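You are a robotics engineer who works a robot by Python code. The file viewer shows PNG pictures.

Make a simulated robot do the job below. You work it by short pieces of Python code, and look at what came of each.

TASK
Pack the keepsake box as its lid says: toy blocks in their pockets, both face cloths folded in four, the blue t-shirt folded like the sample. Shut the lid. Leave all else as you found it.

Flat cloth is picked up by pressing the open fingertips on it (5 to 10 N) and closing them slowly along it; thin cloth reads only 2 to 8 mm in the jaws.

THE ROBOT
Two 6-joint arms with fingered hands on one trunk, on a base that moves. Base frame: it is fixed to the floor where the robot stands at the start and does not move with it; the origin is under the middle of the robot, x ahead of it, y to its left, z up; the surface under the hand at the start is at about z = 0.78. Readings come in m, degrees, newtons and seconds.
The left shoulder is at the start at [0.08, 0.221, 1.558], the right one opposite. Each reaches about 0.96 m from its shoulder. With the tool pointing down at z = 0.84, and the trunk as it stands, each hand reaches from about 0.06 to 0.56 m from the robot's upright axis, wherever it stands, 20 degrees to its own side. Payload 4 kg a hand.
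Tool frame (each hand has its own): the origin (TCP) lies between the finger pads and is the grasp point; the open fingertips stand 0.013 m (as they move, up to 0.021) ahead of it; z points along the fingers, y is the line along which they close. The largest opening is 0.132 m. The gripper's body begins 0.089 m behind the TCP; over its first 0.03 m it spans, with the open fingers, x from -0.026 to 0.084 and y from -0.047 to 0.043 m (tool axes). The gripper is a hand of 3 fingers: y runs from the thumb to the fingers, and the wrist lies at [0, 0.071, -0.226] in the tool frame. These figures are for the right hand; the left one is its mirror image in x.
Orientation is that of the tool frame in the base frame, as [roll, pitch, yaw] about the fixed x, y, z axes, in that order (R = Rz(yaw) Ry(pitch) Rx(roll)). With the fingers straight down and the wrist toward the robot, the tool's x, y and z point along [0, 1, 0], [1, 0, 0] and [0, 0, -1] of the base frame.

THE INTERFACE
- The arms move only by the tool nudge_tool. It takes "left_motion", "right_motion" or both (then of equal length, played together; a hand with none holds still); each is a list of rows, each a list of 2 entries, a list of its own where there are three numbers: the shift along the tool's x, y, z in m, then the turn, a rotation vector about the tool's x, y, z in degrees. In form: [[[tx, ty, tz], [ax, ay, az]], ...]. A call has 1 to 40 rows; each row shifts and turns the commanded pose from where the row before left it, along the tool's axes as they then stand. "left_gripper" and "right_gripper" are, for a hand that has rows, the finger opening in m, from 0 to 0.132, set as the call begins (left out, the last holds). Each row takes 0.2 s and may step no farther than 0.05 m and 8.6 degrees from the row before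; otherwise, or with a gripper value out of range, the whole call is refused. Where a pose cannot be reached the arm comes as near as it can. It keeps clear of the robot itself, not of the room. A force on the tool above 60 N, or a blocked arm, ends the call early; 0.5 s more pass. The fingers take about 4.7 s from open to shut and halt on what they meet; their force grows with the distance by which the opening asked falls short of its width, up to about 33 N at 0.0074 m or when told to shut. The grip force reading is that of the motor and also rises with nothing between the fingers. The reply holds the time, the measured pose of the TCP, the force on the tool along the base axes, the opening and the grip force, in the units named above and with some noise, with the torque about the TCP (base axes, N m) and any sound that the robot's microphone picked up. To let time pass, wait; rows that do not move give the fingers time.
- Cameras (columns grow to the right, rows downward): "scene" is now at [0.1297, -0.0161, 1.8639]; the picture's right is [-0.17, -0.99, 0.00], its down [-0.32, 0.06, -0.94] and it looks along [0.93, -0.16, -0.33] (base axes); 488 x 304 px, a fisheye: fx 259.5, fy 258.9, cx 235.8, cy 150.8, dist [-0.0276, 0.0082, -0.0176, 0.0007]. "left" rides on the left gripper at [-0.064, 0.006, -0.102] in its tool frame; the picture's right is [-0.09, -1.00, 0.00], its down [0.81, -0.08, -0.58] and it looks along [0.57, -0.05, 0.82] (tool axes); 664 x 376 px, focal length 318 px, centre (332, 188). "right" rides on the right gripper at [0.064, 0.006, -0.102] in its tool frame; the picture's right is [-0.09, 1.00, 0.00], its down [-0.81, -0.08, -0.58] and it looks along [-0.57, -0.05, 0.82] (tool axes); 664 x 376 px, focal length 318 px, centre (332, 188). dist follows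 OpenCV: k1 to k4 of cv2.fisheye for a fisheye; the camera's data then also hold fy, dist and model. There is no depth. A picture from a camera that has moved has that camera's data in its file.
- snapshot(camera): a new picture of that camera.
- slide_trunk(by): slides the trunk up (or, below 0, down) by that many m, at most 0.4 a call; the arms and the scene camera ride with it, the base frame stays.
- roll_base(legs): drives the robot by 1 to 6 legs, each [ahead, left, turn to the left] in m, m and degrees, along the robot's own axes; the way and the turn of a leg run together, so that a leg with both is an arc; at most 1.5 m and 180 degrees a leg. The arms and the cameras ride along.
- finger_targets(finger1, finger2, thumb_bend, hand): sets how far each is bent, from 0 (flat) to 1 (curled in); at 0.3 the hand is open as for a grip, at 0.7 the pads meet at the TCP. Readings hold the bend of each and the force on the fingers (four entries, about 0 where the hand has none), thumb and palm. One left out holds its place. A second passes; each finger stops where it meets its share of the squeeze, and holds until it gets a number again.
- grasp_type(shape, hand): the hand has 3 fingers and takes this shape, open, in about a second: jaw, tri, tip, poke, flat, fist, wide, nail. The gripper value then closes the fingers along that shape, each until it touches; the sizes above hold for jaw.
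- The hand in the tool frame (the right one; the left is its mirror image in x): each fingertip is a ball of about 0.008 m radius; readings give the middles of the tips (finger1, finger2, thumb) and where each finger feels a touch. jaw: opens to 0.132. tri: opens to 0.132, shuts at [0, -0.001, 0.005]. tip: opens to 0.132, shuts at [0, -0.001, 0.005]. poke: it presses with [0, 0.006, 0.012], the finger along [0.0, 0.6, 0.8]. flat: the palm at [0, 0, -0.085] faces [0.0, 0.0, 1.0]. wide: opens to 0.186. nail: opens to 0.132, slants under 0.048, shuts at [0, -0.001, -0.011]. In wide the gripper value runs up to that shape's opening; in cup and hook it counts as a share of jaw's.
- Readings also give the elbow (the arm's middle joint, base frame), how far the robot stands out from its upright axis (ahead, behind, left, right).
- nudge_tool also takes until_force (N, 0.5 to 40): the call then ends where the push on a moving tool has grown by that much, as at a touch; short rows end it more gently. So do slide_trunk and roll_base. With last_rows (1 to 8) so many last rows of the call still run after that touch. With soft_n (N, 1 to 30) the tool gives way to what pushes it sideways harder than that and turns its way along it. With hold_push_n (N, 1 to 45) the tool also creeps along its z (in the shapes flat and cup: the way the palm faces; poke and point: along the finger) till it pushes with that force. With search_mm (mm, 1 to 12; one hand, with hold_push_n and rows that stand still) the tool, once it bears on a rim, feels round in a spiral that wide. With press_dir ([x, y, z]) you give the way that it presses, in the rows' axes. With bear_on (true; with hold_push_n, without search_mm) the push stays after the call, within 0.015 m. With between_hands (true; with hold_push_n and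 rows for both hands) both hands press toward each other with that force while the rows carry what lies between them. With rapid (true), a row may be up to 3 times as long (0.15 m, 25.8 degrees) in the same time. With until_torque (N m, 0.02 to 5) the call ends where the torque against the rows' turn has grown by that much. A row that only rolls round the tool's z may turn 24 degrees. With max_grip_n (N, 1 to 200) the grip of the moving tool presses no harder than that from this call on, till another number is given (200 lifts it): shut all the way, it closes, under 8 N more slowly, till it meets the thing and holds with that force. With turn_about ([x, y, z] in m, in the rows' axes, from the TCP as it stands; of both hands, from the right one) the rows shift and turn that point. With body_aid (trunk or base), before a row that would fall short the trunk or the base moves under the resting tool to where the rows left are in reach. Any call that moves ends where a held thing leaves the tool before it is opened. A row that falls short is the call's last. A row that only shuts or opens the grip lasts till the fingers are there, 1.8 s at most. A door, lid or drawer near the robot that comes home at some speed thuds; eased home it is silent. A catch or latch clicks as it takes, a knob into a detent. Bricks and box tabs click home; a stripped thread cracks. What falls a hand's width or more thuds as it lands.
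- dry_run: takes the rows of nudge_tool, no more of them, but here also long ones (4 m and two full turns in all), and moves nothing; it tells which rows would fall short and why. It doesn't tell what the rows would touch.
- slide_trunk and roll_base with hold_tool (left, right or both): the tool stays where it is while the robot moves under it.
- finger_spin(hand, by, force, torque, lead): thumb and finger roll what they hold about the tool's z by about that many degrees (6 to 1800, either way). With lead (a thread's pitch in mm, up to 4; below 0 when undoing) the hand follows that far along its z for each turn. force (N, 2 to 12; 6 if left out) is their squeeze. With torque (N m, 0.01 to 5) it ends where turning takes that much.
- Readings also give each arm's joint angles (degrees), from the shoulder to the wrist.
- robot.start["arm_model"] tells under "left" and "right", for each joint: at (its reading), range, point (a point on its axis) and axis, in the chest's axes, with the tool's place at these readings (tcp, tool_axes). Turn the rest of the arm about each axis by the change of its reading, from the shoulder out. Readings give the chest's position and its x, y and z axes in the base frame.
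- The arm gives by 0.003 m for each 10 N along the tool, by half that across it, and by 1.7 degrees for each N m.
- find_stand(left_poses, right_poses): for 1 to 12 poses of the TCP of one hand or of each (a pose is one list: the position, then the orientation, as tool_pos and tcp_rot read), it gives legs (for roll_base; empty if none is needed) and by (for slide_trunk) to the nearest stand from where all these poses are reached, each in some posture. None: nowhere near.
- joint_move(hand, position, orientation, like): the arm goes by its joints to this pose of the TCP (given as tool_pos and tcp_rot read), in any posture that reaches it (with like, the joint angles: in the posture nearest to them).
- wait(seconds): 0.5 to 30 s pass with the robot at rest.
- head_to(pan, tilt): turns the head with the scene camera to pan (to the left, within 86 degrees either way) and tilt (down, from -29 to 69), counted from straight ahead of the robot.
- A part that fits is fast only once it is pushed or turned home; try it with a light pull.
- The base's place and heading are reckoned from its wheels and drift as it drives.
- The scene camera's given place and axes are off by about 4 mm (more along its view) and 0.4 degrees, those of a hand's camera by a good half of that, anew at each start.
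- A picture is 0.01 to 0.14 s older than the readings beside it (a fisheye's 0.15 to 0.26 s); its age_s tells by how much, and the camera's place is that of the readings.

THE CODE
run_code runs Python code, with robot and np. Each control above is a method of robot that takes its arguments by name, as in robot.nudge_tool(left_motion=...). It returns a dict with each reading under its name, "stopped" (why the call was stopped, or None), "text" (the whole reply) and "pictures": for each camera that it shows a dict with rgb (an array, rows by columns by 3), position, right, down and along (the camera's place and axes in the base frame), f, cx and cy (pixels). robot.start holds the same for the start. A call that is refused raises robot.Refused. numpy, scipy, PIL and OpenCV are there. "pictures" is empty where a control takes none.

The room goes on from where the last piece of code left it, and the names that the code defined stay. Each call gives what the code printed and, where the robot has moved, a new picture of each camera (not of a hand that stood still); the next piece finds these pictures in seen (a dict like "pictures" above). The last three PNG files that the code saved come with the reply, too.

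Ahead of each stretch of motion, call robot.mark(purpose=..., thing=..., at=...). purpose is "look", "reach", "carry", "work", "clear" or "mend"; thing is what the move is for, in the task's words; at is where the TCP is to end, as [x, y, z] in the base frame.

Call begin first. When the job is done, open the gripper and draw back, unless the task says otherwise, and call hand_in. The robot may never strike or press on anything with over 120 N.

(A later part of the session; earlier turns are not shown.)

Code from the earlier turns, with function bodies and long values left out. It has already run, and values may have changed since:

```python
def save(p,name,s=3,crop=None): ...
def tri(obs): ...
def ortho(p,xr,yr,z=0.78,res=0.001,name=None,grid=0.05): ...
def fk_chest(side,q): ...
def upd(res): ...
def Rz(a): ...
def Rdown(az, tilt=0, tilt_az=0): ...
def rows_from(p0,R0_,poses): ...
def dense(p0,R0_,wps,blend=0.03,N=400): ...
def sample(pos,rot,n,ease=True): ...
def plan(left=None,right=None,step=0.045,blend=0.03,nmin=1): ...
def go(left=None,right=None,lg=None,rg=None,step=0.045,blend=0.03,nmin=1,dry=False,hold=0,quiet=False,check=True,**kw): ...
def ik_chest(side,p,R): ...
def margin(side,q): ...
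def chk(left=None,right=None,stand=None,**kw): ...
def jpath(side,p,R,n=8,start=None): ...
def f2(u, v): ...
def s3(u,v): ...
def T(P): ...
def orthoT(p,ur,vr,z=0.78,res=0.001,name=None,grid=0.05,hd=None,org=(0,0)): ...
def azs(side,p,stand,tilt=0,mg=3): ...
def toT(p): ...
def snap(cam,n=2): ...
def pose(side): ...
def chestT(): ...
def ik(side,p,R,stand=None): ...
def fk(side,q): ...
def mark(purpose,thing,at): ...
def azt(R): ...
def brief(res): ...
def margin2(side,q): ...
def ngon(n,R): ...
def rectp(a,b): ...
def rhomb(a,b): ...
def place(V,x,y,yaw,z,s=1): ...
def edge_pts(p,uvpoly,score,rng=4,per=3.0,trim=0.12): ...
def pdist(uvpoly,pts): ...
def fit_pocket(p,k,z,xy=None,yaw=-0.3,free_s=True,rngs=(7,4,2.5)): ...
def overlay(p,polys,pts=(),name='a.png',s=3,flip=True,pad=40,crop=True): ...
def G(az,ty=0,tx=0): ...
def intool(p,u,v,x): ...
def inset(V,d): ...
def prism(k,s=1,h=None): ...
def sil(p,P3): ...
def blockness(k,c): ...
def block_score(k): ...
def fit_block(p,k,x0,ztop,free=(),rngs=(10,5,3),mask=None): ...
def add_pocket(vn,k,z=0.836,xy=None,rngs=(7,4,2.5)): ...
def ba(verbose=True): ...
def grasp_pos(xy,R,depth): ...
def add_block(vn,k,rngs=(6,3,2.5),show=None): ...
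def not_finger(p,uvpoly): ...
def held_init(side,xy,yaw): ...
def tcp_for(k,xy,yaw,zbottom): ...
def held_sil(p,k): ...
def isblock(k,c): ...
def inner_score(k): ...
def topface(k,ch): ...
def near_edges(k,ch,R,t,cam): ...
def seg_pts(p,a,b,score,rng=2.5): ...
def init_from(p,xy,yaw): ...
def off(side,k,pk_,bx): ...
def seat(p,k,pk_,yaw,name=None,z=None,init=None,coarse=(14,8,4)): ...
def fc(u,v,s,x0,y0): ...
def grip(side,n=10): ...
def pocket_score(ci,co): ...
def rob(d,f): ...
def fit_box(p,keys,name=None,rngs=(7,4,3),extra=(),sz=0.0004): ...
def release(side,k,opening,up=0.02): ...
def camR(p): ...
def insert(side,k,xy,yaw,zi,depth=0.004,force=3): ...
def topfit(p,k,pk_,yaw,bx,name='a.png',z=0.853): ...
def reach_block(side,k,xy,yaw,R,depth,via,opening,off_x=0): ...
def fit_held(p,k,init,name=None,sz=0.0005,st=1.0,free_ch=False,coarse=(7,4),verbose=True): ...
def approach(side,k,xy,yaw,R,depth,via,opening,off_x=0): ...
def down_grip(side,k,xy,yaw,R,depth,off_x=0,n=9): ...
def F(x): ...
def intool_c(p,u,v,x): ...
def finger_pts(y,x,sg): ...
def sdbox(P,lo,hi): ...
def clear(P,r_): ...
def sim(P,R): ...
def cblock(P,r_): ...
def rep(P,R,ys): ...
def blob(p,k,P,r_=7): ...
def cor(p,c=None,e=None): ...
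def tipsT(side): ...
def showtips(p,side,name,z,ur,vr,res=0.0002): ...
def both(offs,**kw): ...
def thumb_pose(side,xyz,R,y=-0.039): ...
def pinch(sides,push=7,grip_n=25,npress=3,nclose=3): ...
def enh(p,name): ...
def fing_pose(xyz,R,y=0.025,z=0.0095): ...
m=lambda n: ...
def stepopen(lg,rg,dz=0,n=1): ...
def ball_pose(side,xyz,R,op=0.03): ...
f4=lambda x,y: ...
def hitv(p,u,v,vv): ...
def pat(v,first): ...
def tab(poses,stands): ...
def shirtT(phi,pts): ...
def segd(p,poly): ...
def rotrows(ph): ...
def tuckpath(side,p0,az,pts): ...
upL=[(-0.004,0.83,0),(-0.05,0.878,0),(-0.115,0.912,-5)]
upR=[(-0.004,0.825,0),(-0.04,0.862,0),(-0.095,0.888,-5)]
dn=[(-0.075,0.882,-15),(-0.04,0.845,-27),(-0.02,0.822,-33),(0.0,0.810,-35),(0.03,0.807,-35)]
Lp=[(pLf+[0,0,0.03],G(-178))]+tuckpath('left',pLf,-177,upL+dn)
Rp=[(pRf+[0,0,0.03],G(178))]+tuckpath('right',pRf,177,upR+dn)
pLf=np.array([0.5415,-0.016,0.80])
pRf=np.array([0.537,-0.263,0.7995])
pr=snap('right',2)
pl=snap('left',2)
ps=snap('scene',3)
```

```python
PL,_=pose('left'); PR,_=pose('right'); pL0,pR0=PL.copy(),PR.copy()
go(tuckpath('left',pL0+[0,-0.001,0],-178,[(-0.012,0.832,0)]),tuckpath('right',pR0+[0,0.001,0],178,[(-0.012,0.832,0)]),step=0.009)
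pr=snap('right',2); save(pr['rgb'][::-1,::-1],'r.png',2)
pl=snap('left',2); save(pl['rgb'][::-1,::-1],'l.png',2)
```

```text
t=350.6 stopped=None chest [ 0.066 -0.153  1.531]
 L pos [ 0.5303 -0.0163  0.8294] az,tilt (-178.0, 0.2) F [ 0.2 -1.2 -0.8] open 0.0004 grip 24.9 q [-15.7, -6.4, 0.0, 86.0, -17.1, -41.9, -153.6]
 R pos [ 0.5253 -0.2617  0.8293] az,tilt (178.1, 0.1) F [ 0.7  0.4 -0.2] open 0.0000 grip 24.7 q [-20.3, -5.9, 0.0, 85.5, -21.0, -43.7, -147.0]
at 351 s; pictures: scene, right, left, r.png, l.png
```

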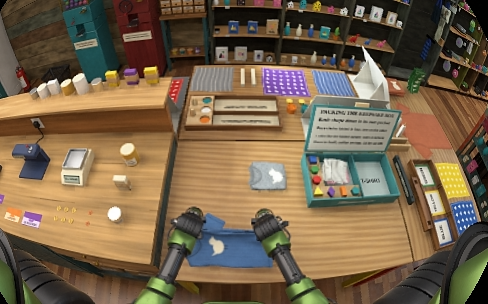

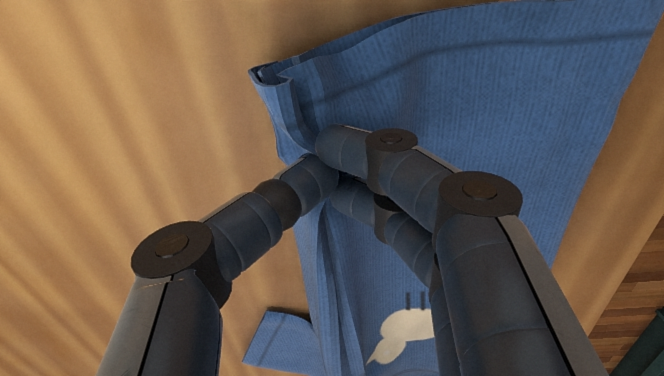

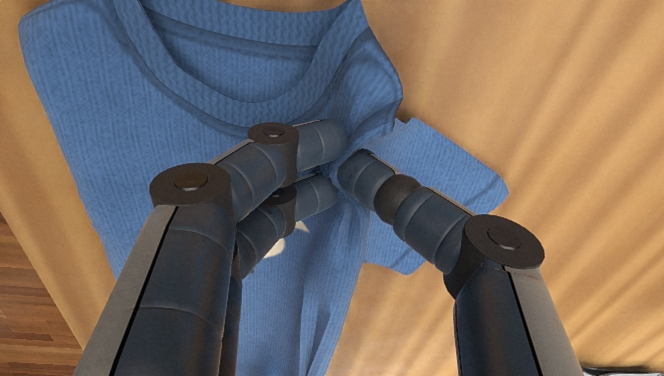

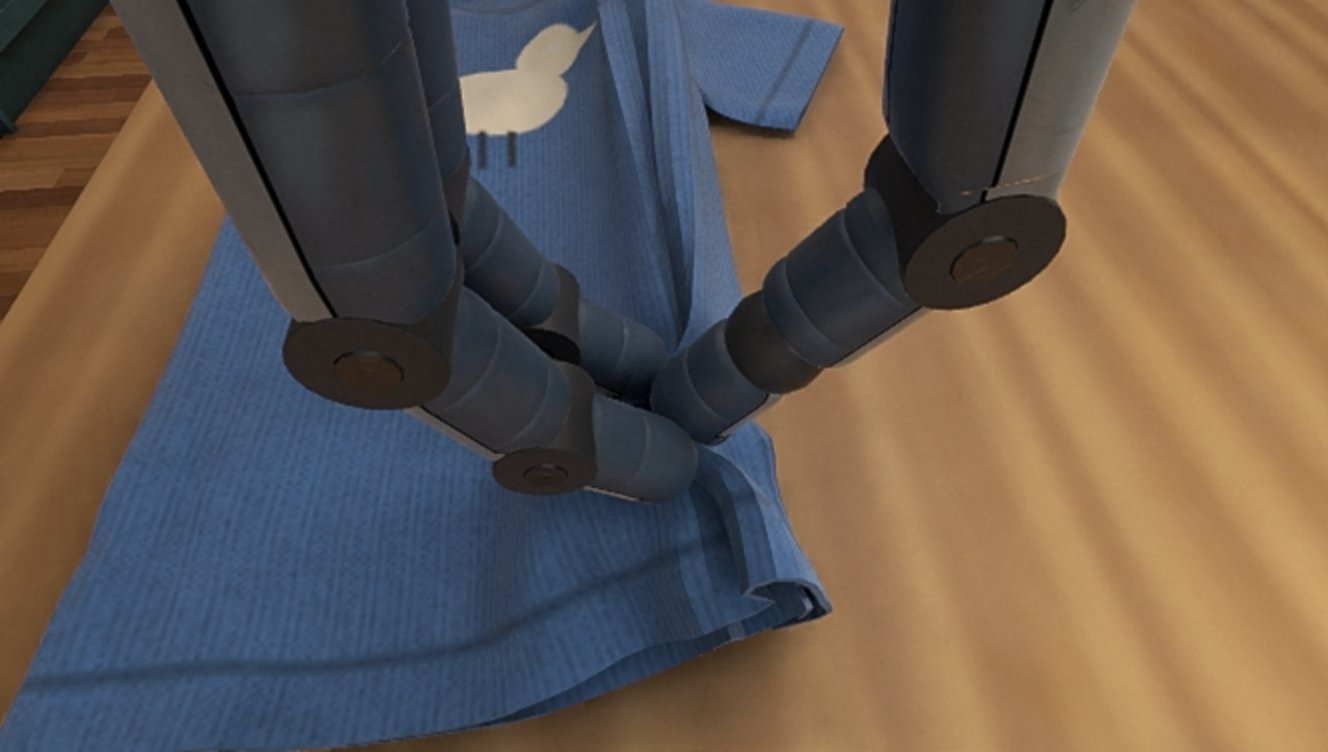

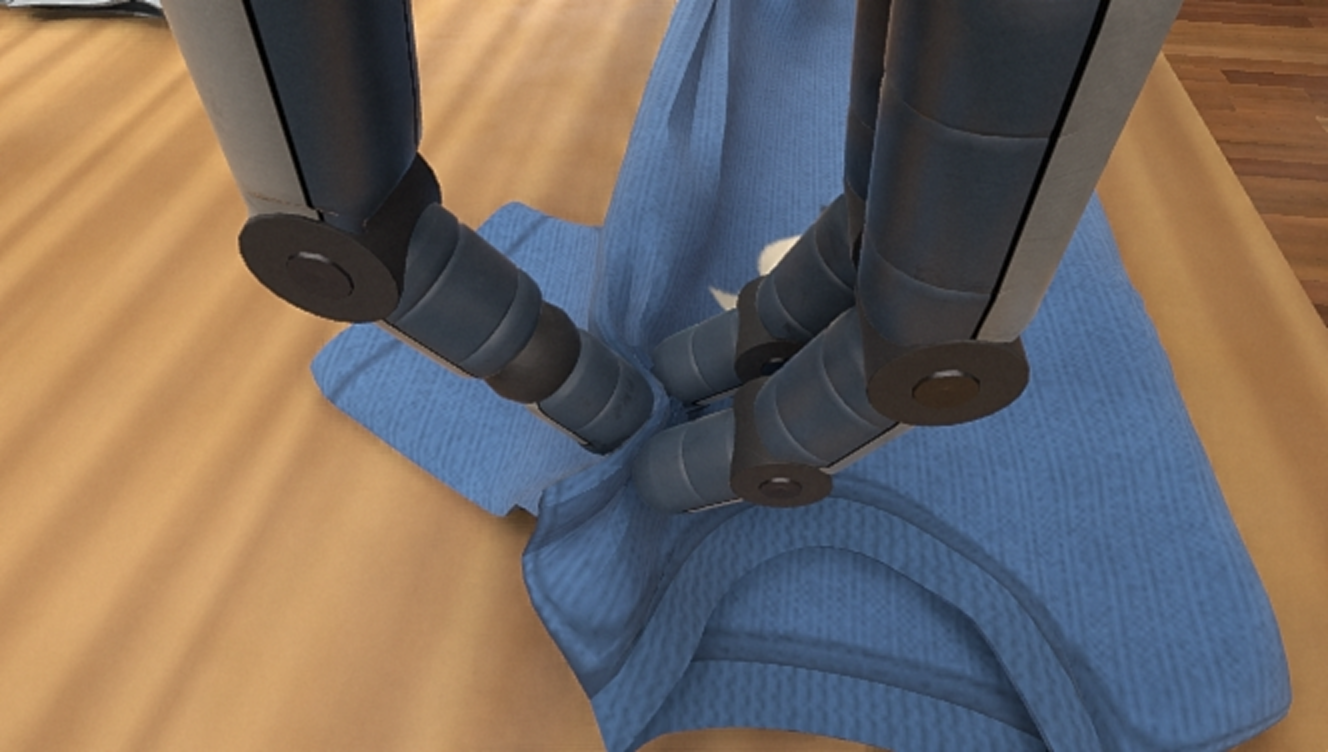

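```python
upL=[(-0.058,0.88,0),(-0.115,0.916,-5)]; upR=[(-0.048,0.865,0),(-0.095,0.892,-5)]
mark('work','blue t-shirt',[0.44,pR0[1],0.89])
go(tuckpath('left',pL0+[0,-0.002,0],-178,upL),tuckpath('right',pR0+[0,0.002,0],178,upR),step=0.015)
pr=snap('right',2); save(pr['rgb'][::-1,::-1],'r.png',2)
pl=snap('left',2); save(pl['rgb'][::-1,::-1],'l.png',2)
ps=snap('scene',3); ortho(cor(ps),(0.30,0.75),(-0.40,0.15),0.784,0.0005,'o.png',0.05);
```

```text
t=353.3 stopped=None chest [ 0.066 -0.153  1.531]
 L pos [ 0.4265 -0.0183  0.9162] az,tilt (-177.9, 5.1) F [ 0.2 -0.3 -0.4] open 0.0004 grip 25.6 q [-20.9, -20.5, 0.0, 113.7, -14.7, -61.2, -153.7]
 R pos [ 0.4428 -0.2606  0.8922] az,tilt (178.1, 5.1) F [ 1.1 -0.1  1.1] open 0.0000 grip 24.7 q [-25.1, -16.4, 0.0, 106.5, -17.8, -59.6, -148.2]
at 355 s; pictures: scene, right, left, r.png, l.png, o.png
```

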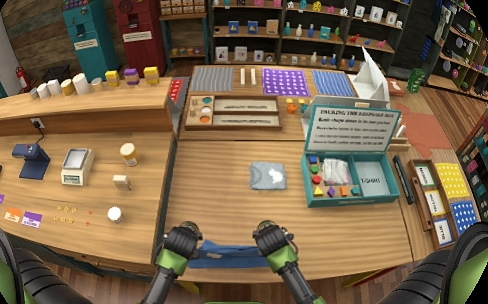

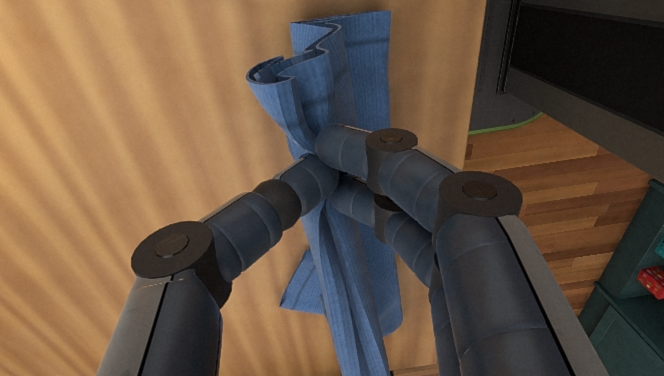

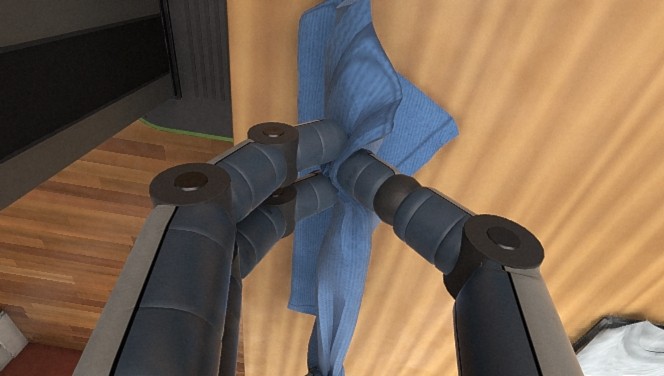

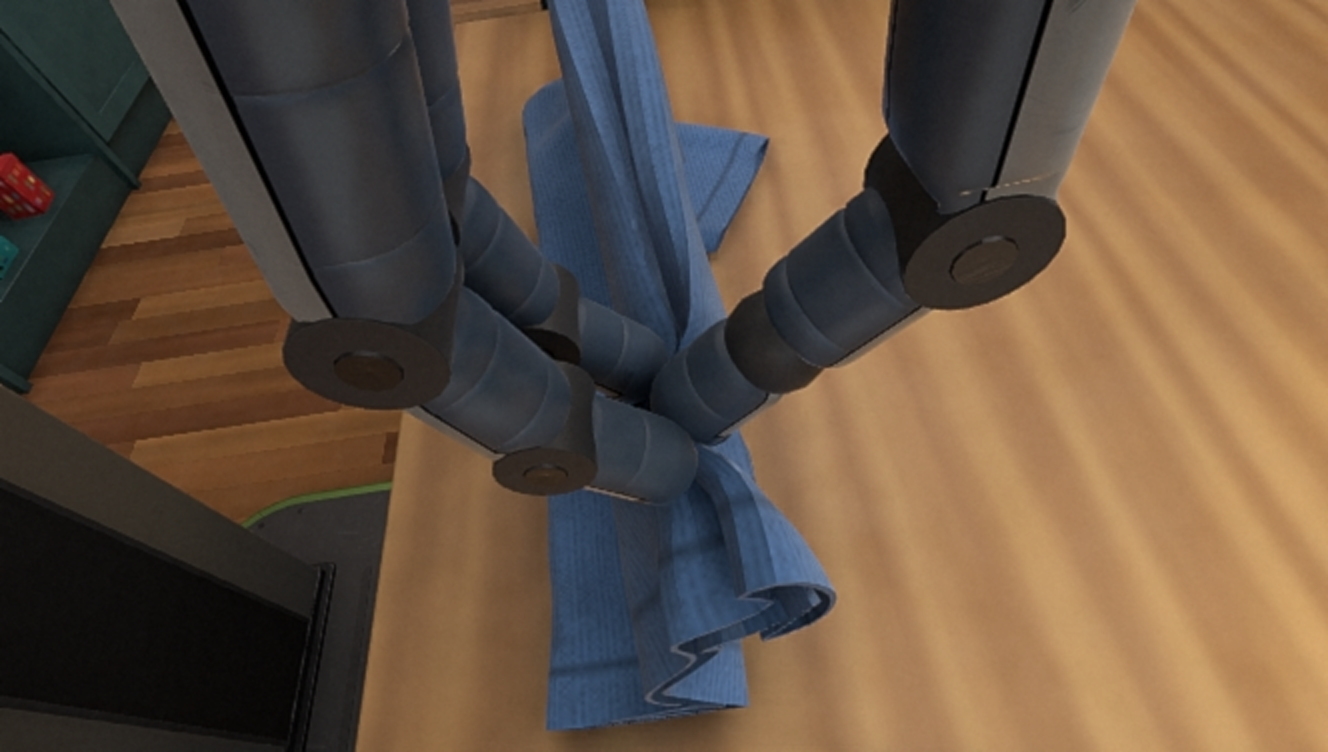

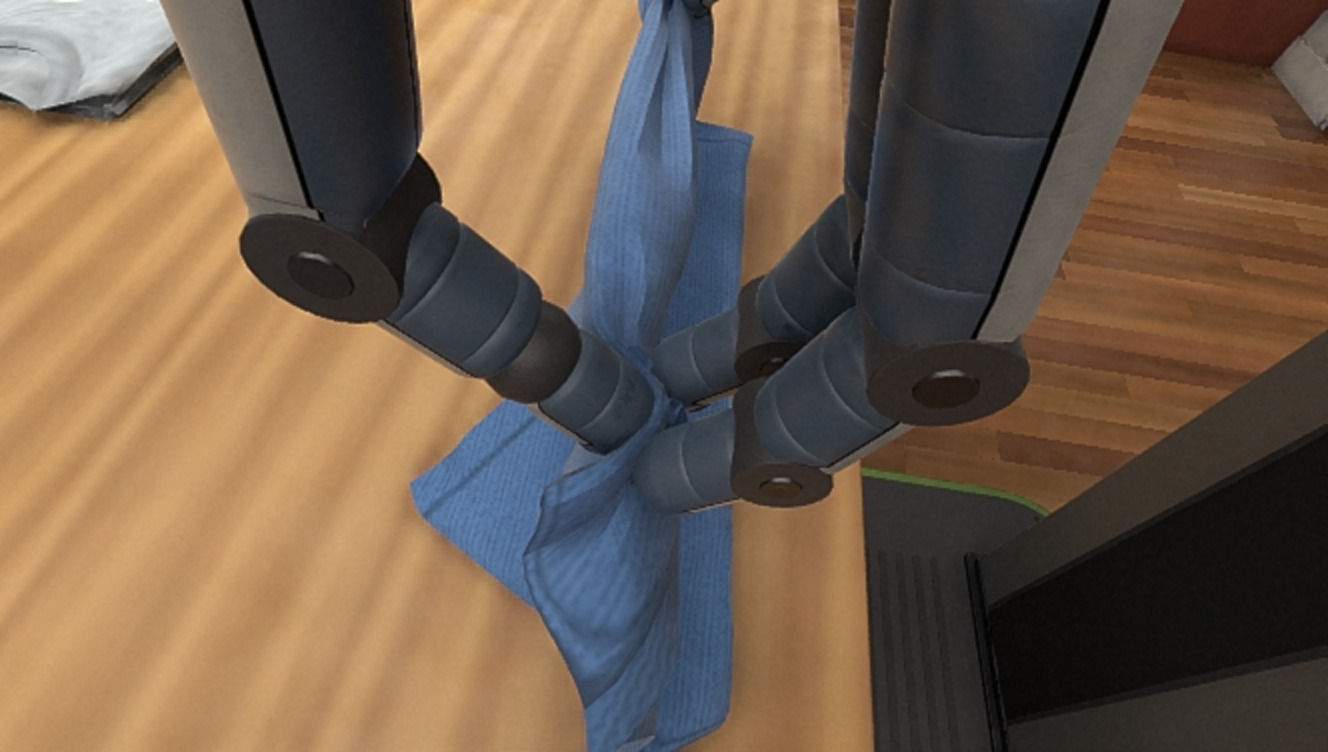

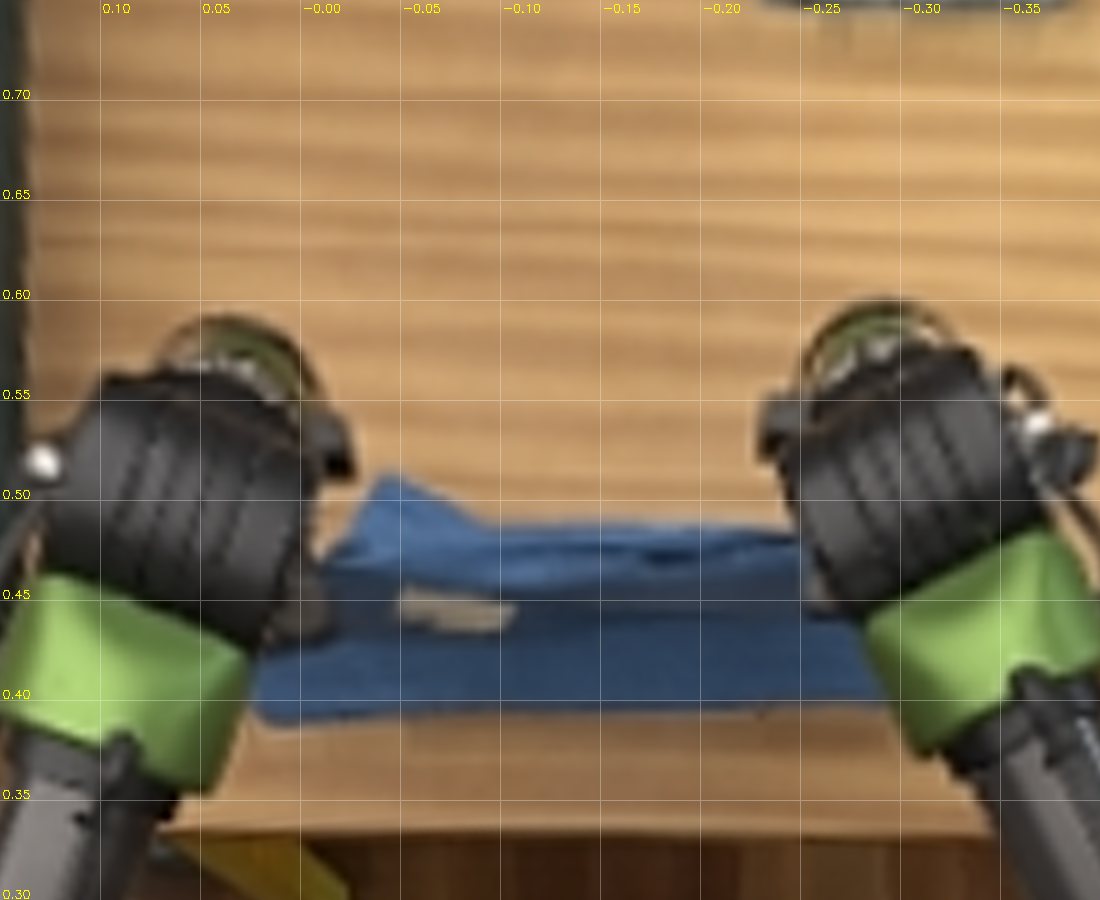

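```python
print(pose('left')[0],pose('right')[0],chestT())
```

```text
[ 0.42653915 -0.01828791  0.9162    ] [ 0.44280279 -0.26056862  0.8922    ] (array([ 0.06566466, -0.15325538,  1.5312    ]), Rotation.from_matrix(array([[ 0.99999616, -0.00262772,  0.00087679],
                            [ 0.00262766,  0.99999655,  0.00006651],
                            [-0.00087696, -0.0000642 ,  0.99999961]])))
at 355 s; pictures: none, as the robot has not moved
```

```python
ps=snap('scene',4); save(ps,'s.png',3)
pl=snap('left'); pr=snap('right')
save(pl['rgb'][::-1,::-1],'l.png',2); save(pr['rgb'][::-1,::-1],'r.png',2)
```

```text
at 355 s; pictures: s.png, l.png, r.png
```

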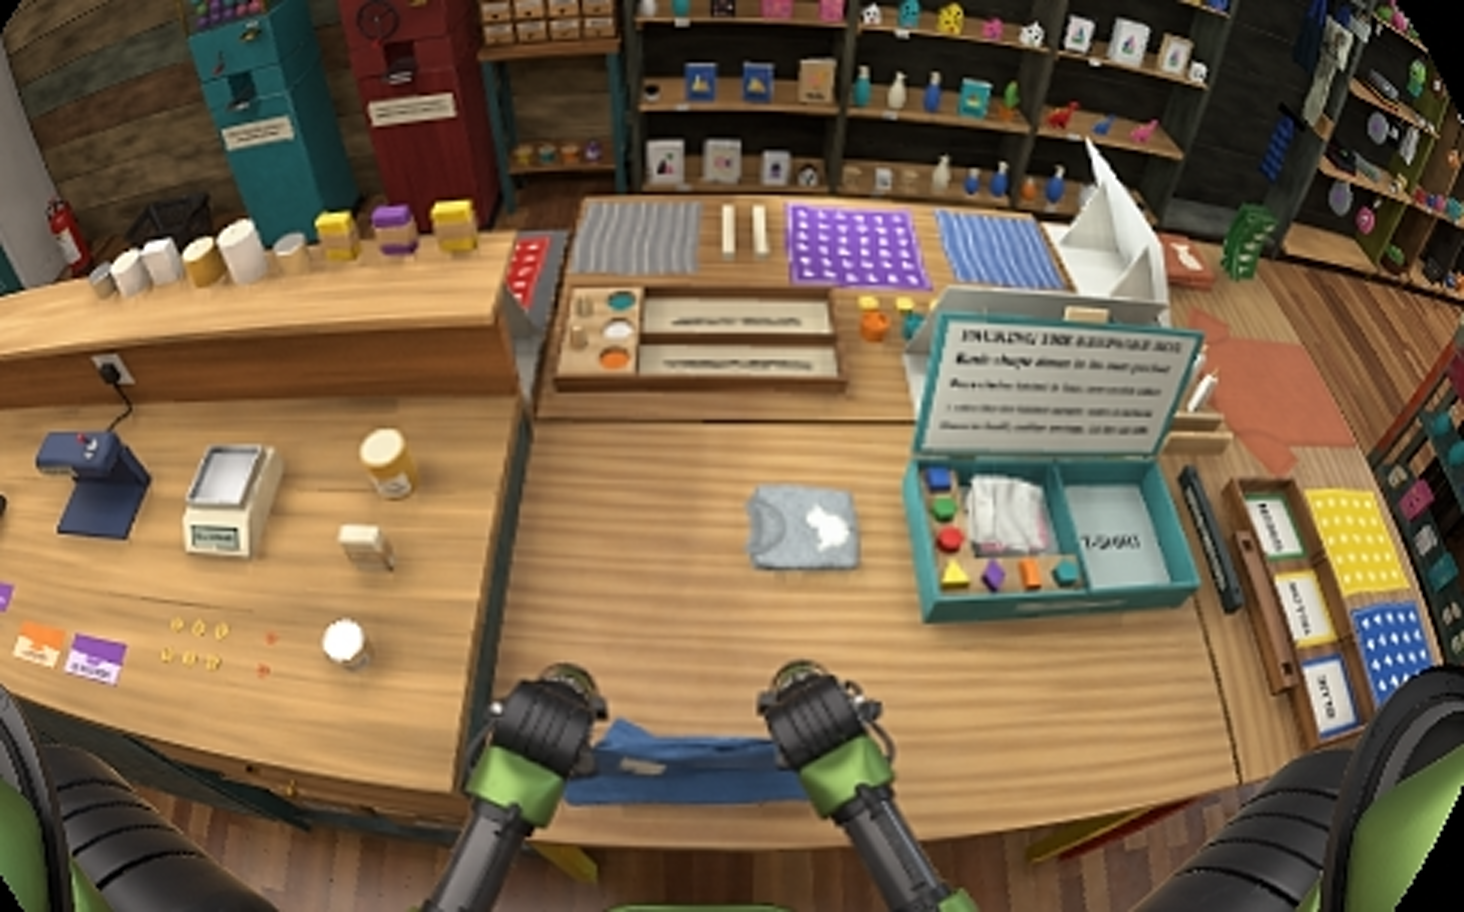

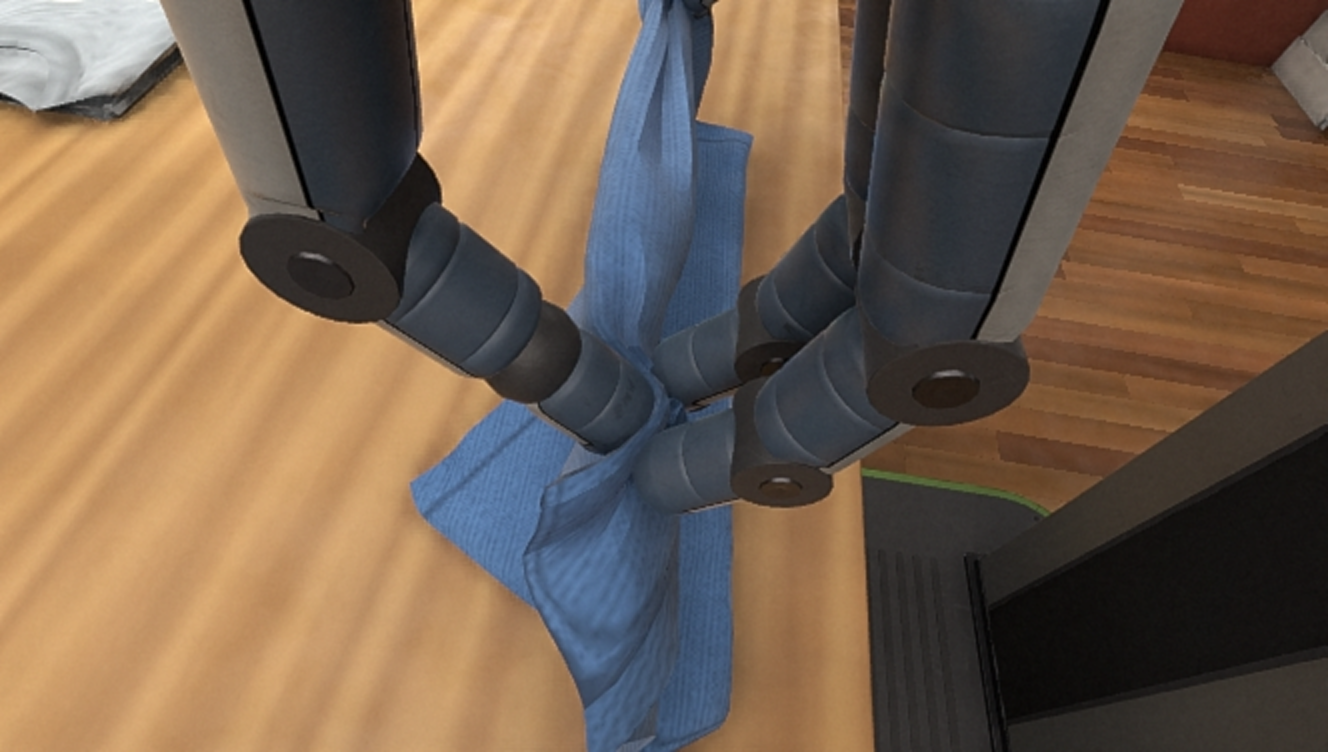

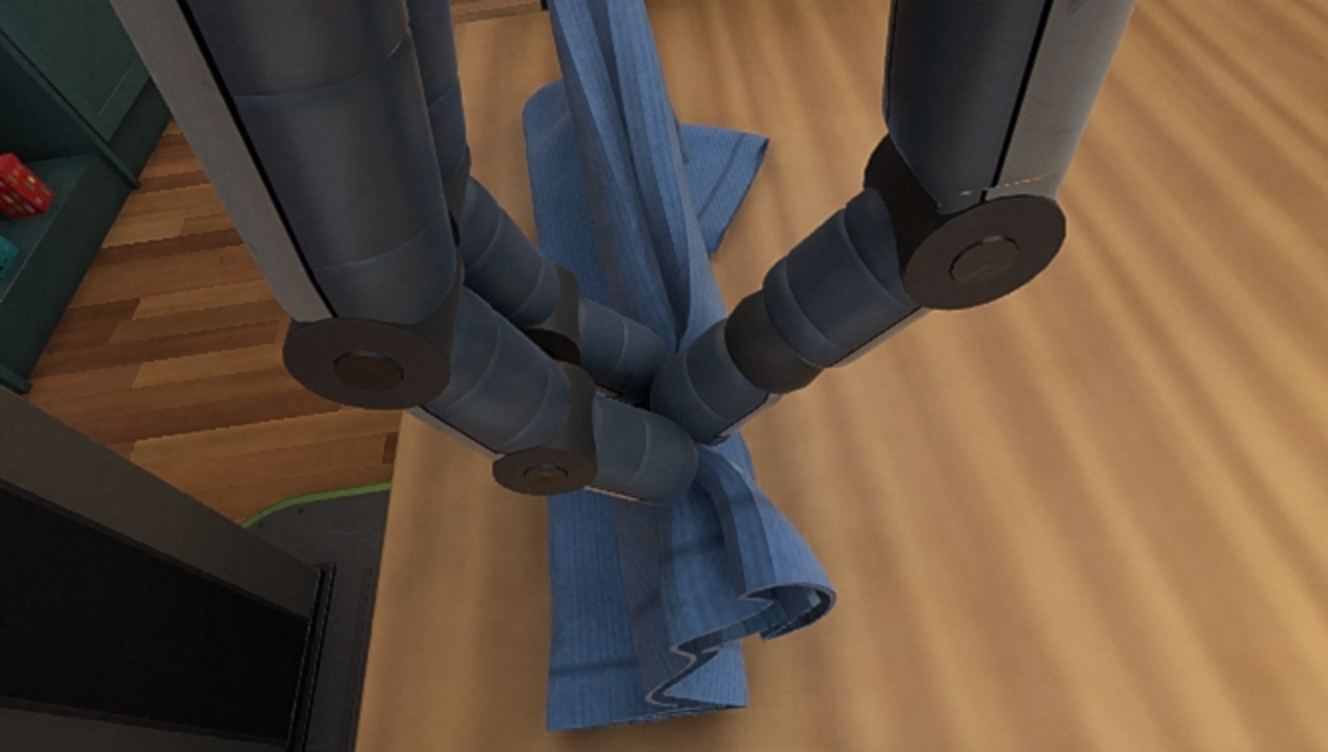

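```python
dn=[(-0.075,0.882,-15),(-0.04,0.845,-27),(-0.02,0.822,-33),(0.0,0.810,-35),(0.03,0.807,-35)]
mark('work','blue t-shirt',[0.55,-0.14,0.81])
go(tuckpath('left',pL0+[0,-0.002,0],-177,dn[:2]),tuckpath('right',pR0+[0,0.002,0],177,dn[:2]),step=0.013)
ps=snap('scene',4); save(ps,'s.png',6,crop=(150,190,330,304))
pl=snap('left'); pr=snap('right')
save(pl['rgb'][::-1,::-1],'l.png',2); save(pr['rgb'][::-1,::-1],'r.png',2)
```

```text
t=357.4 stopped=None chest [ 0.068 -0.153  1.531]
 L pos [ 0.5015 -0.0182  0.8455] az,tilt (-177.2, 27.2) F [0.8 0.7 0.4] open 0.0004 grip 25.1 q [-12.2, 5.0, 0.0, 77.7, -3.5, -70.2, -164.4]
 R pos [ 0.4984 -0.2603  0.8455] az,tilt (177.0, 27.1) F [ 2.6 -0.4  0.2] open 0.0000 grip 25.0 q [-15.8, 5.3, 0.0, 77.3, -4.5, -70.3, -160.0]
at 358 s; pictures: scene, right, left, s.png, l.png, r.png
```

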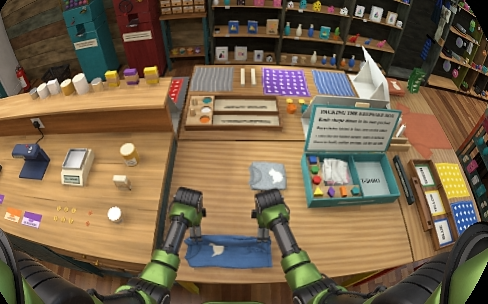

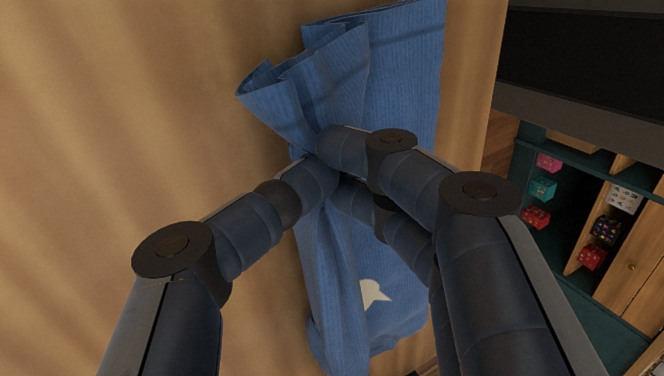

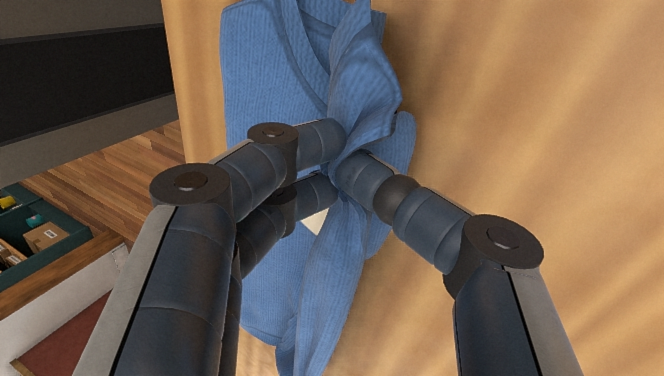

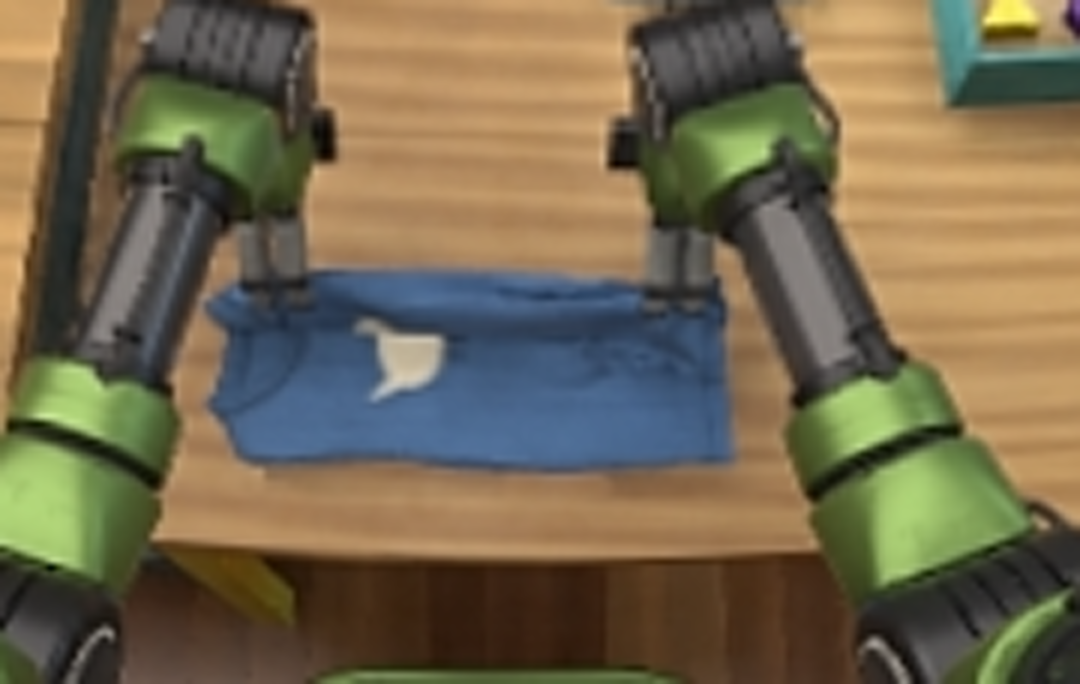

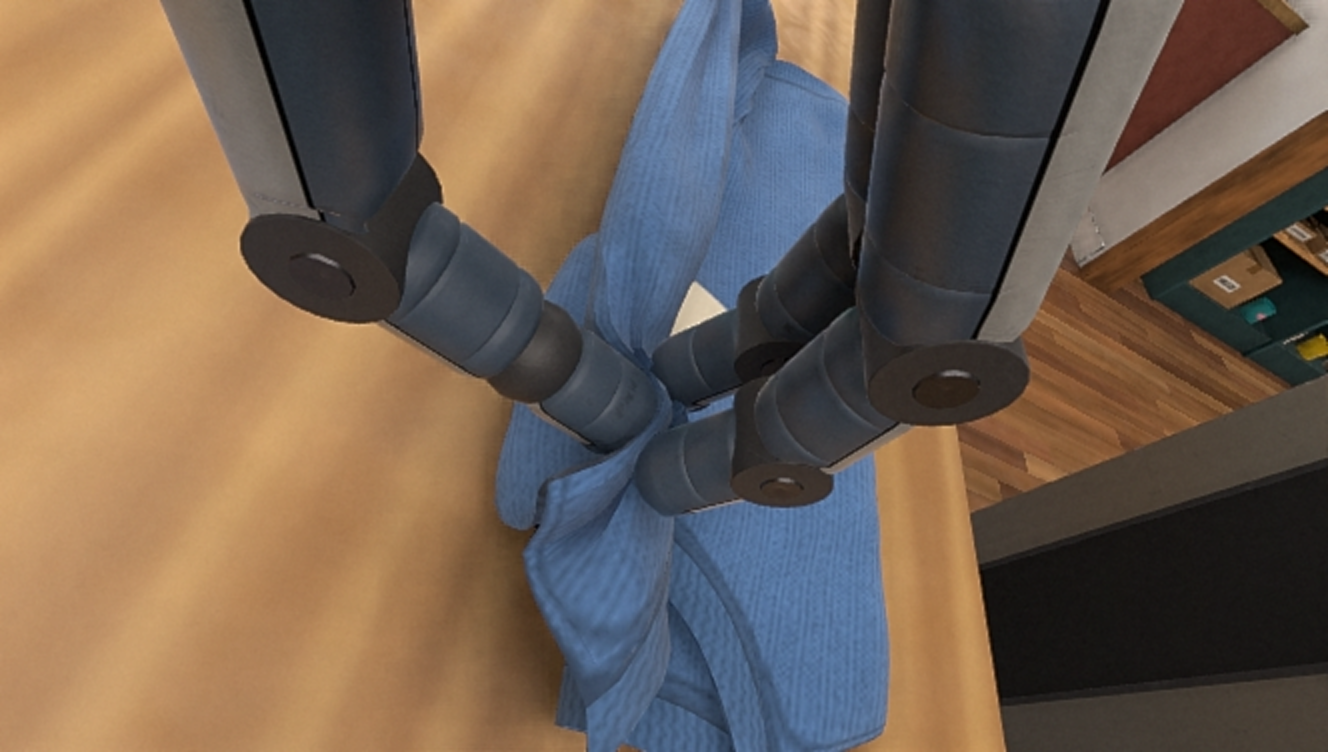

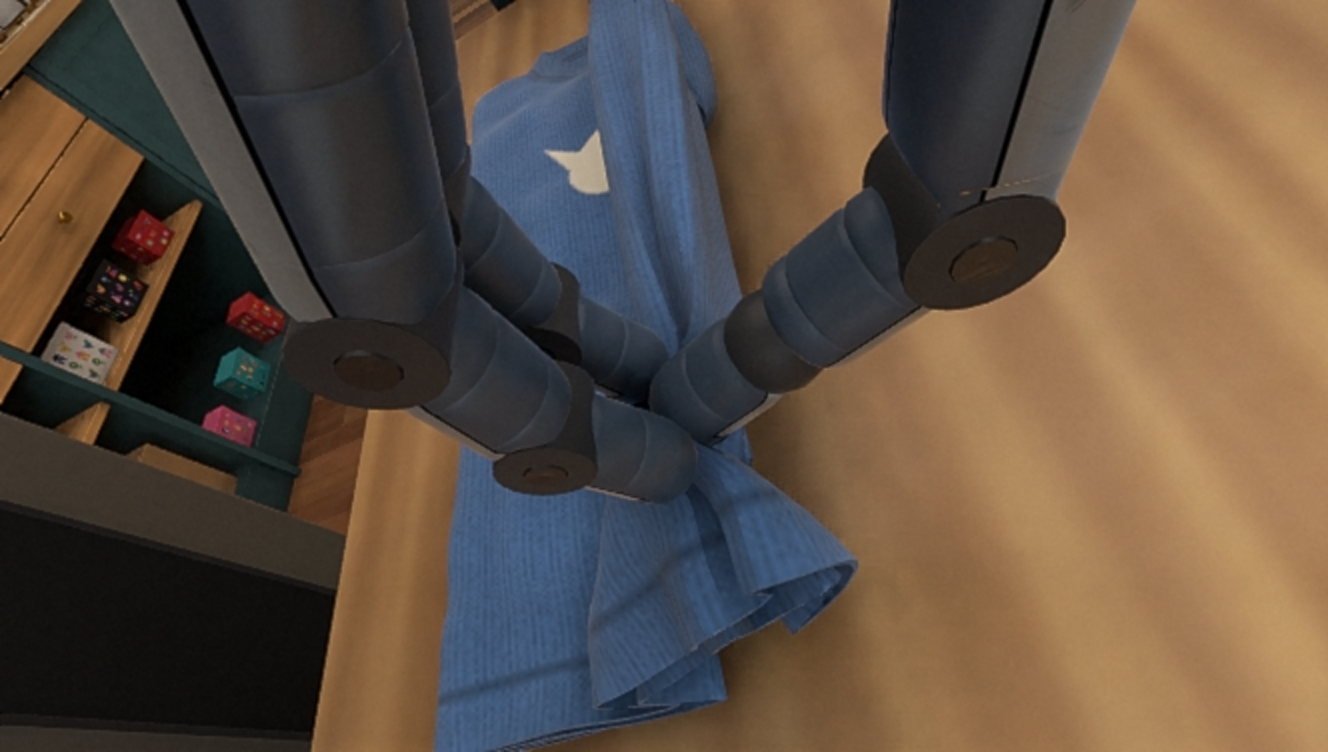

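```python
go(tuckpath('left',pL0+[0,-0.002,0],-177,dn[2:4]),tuckpath('right',pR0+[0,0.002,0],177,dn[2:4]),step=0.013)
ps=snap('scene',4); ortho(cor(ps),(0.30,0.66),(-0.40,0.15),0.788,0.0005,'s.png',0.05)
pl=snap('left'); pr=snap('right')
save(pl['rgb'][::-1,::-1],'l.png',2); save(pr['rgb'][::-1,::-1],'r.png',2)
```

```text
t=359.4 stopped=None chest [ 0.068 -0.153  1.531]
 L pos [ 0.5416 -0.0183  0.8102] az,tilt (-176.9, 34.8) F [0.6 0.4 0. ] open 0.0002 grip 24.9 q [-10.2, 20.4, 0.0, 49.1, -1.4, -64.2, -166.4]
 R pos [ 0.537  -0.2605  0.8097] az,tilt (177.1, 34.8) F [1.8 0.1 0.5] open 0.0000 grip 25.2 q [-13.3, 20.4, 0.0, 48.9, -1.6, -64.2, -163.0]
at 361 s; pictures: scene, right, left, s.png, l.png, r.png
```

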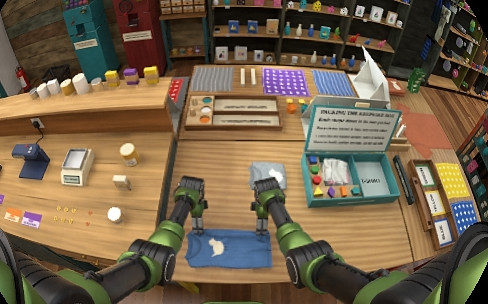

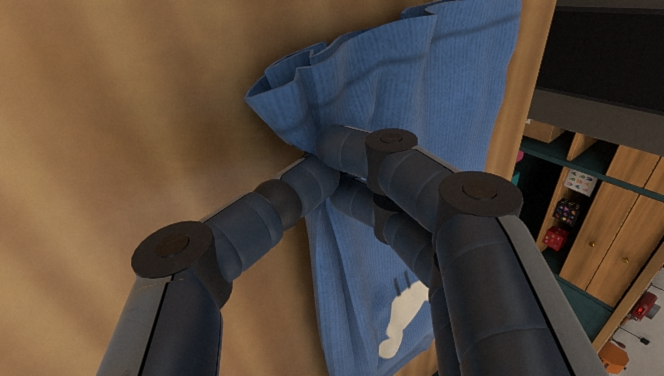

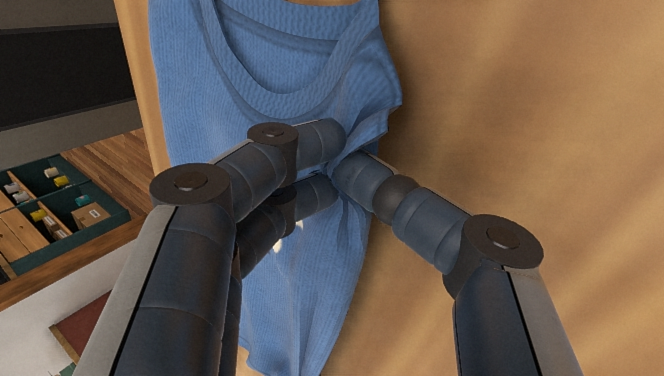

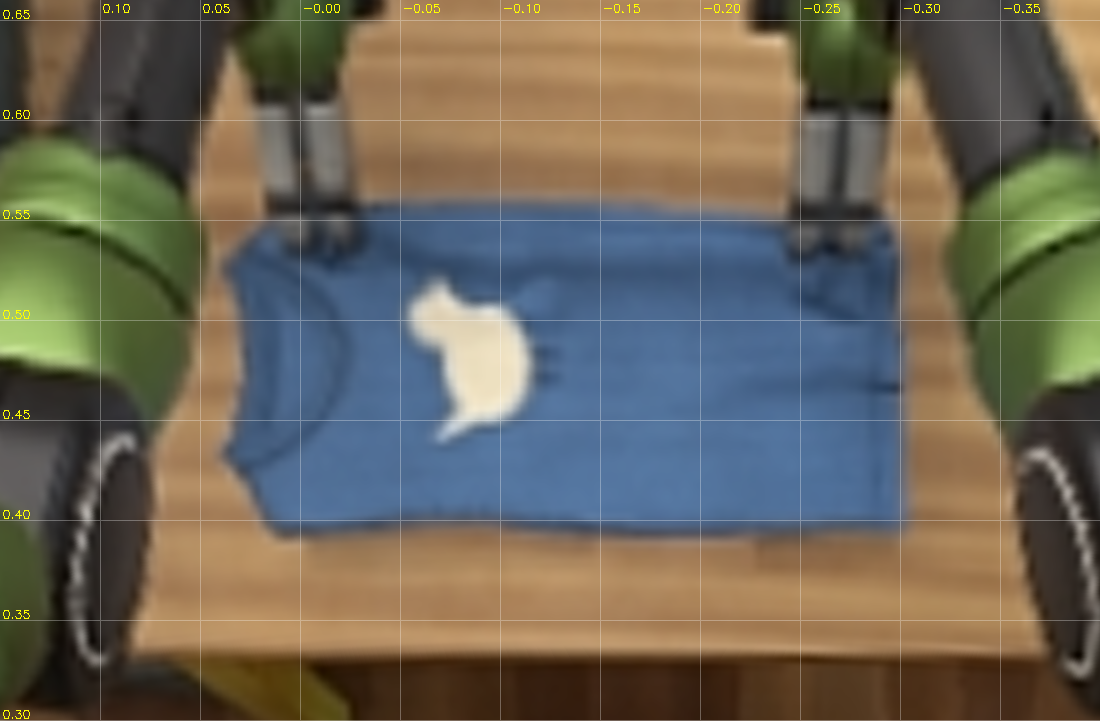

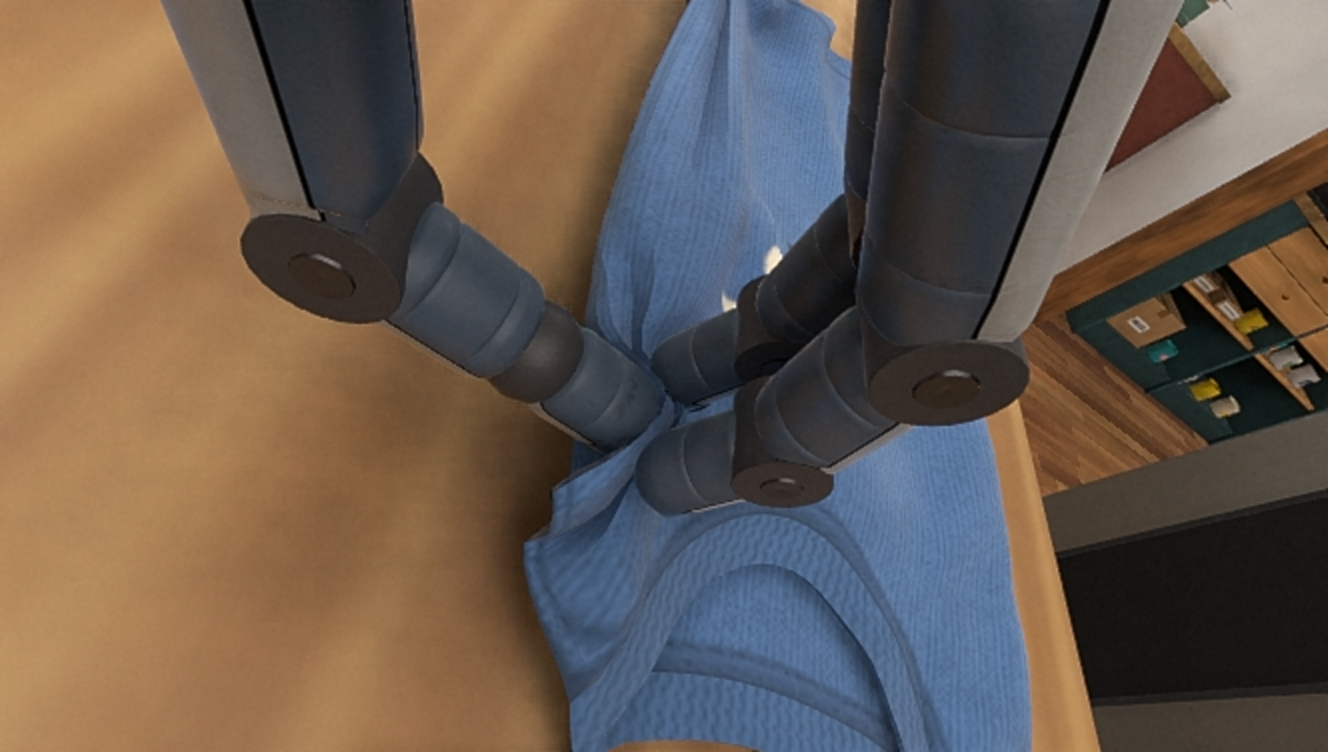

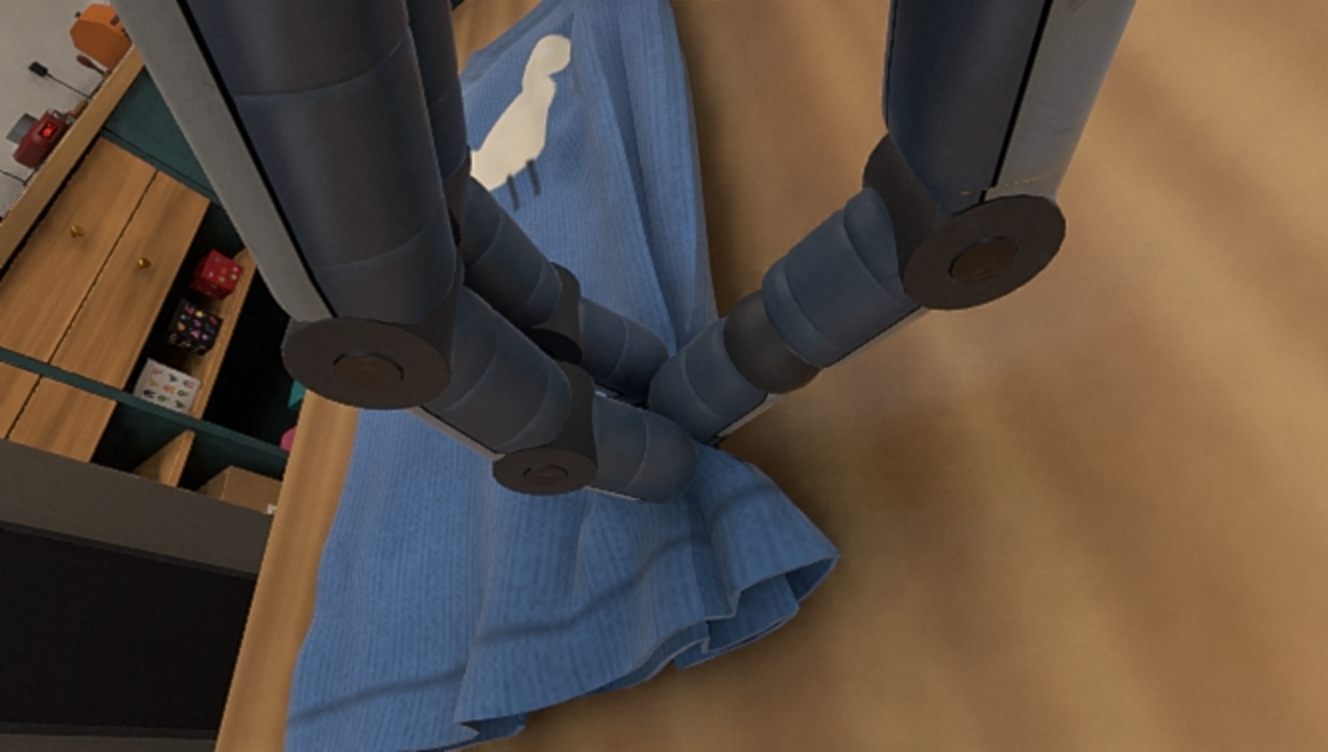

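```python
go(tuckpath('left',pL0+[0,-0.002,0],-177,[(-0.010,0.806,-35)]),tuckpath('right',pR0+[0,0.002,0],177,[(-0.010,0.805,-35)]),step=0.006)
mark('clear','blue t-shirt',[0.56,-0.14,0.86])
stepopen(0.016,0.016,0.004,2)
ps=snap('scene',4); ortho(cor(ps),(0.30,0.66),(-0.40,0.15),0.788,0.0005,'s.png',0.05)
pl=snap('left'); pr=snap('right')
save(pl['rgb'][::-1,::-1],'l.png',2); save(pr['rgb'][::-1,::-1],'r.png',2)
```

```text
t=364.7 stopped=None chest [ 0.068 -0.153  1.531]
 L pos [ 0.5326 -0.0183  0.8059] az,tilt (-176.9, 34.8) F [1.5 0.6 0.7] open 0.0002 grip 25.2 q [-10.4, 18.9, 0.0, 50.5, -1.4, -64.2, -166.2]
 R pos [ 0.5292 -0.2602  0.8047] az,tilt (176.8, 35.1) F [2.3 0.3 1.8] open 0.0000 grip 24.8 q [-13.4, 19.7, 0.0, 49.0, -1.6, -63.9, -162.6]
t=365.8 stopped=None chest [ 0.069 -0.153  1.531]
 L pos [ 0.5327 -0.0183  0.8095] az,tilt (-176.9, 34.8) F [0.5 1.  0.6] open 0.0179 grip 0.1 q [-10.4, 18.5, 0.0, 51.8, -1.4, -65.1, -166.2]
 R pos [ 0.5286 -0.2606  0.8085] az,tilt (176.8, 35.2) F [2.8 0.2 0.9] open 0.0175 grip 0.0 q [-13.4, 19.1, 0.0, 50.7, -1.6, -65.0, -162.6]
None
[[0.5161, -0.0069, 0.8147], [0.5172, -0.0306, 0.8143], [0.5443, -0.0175, 0.7961]] [[0.511, -0.2721, 0.8141], [0.5123, -0.2479, 0.8146], [0.541, -0.2613, 0.7946]] [0.0, 0.1, 0.0, 0.1, 0.0, 0.0] [0.0, 0.0, 0.0, 0.1, 0.0, 0.0]
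at 366 s; pictures: scene, right, left, s.png, l.png, r.png
```

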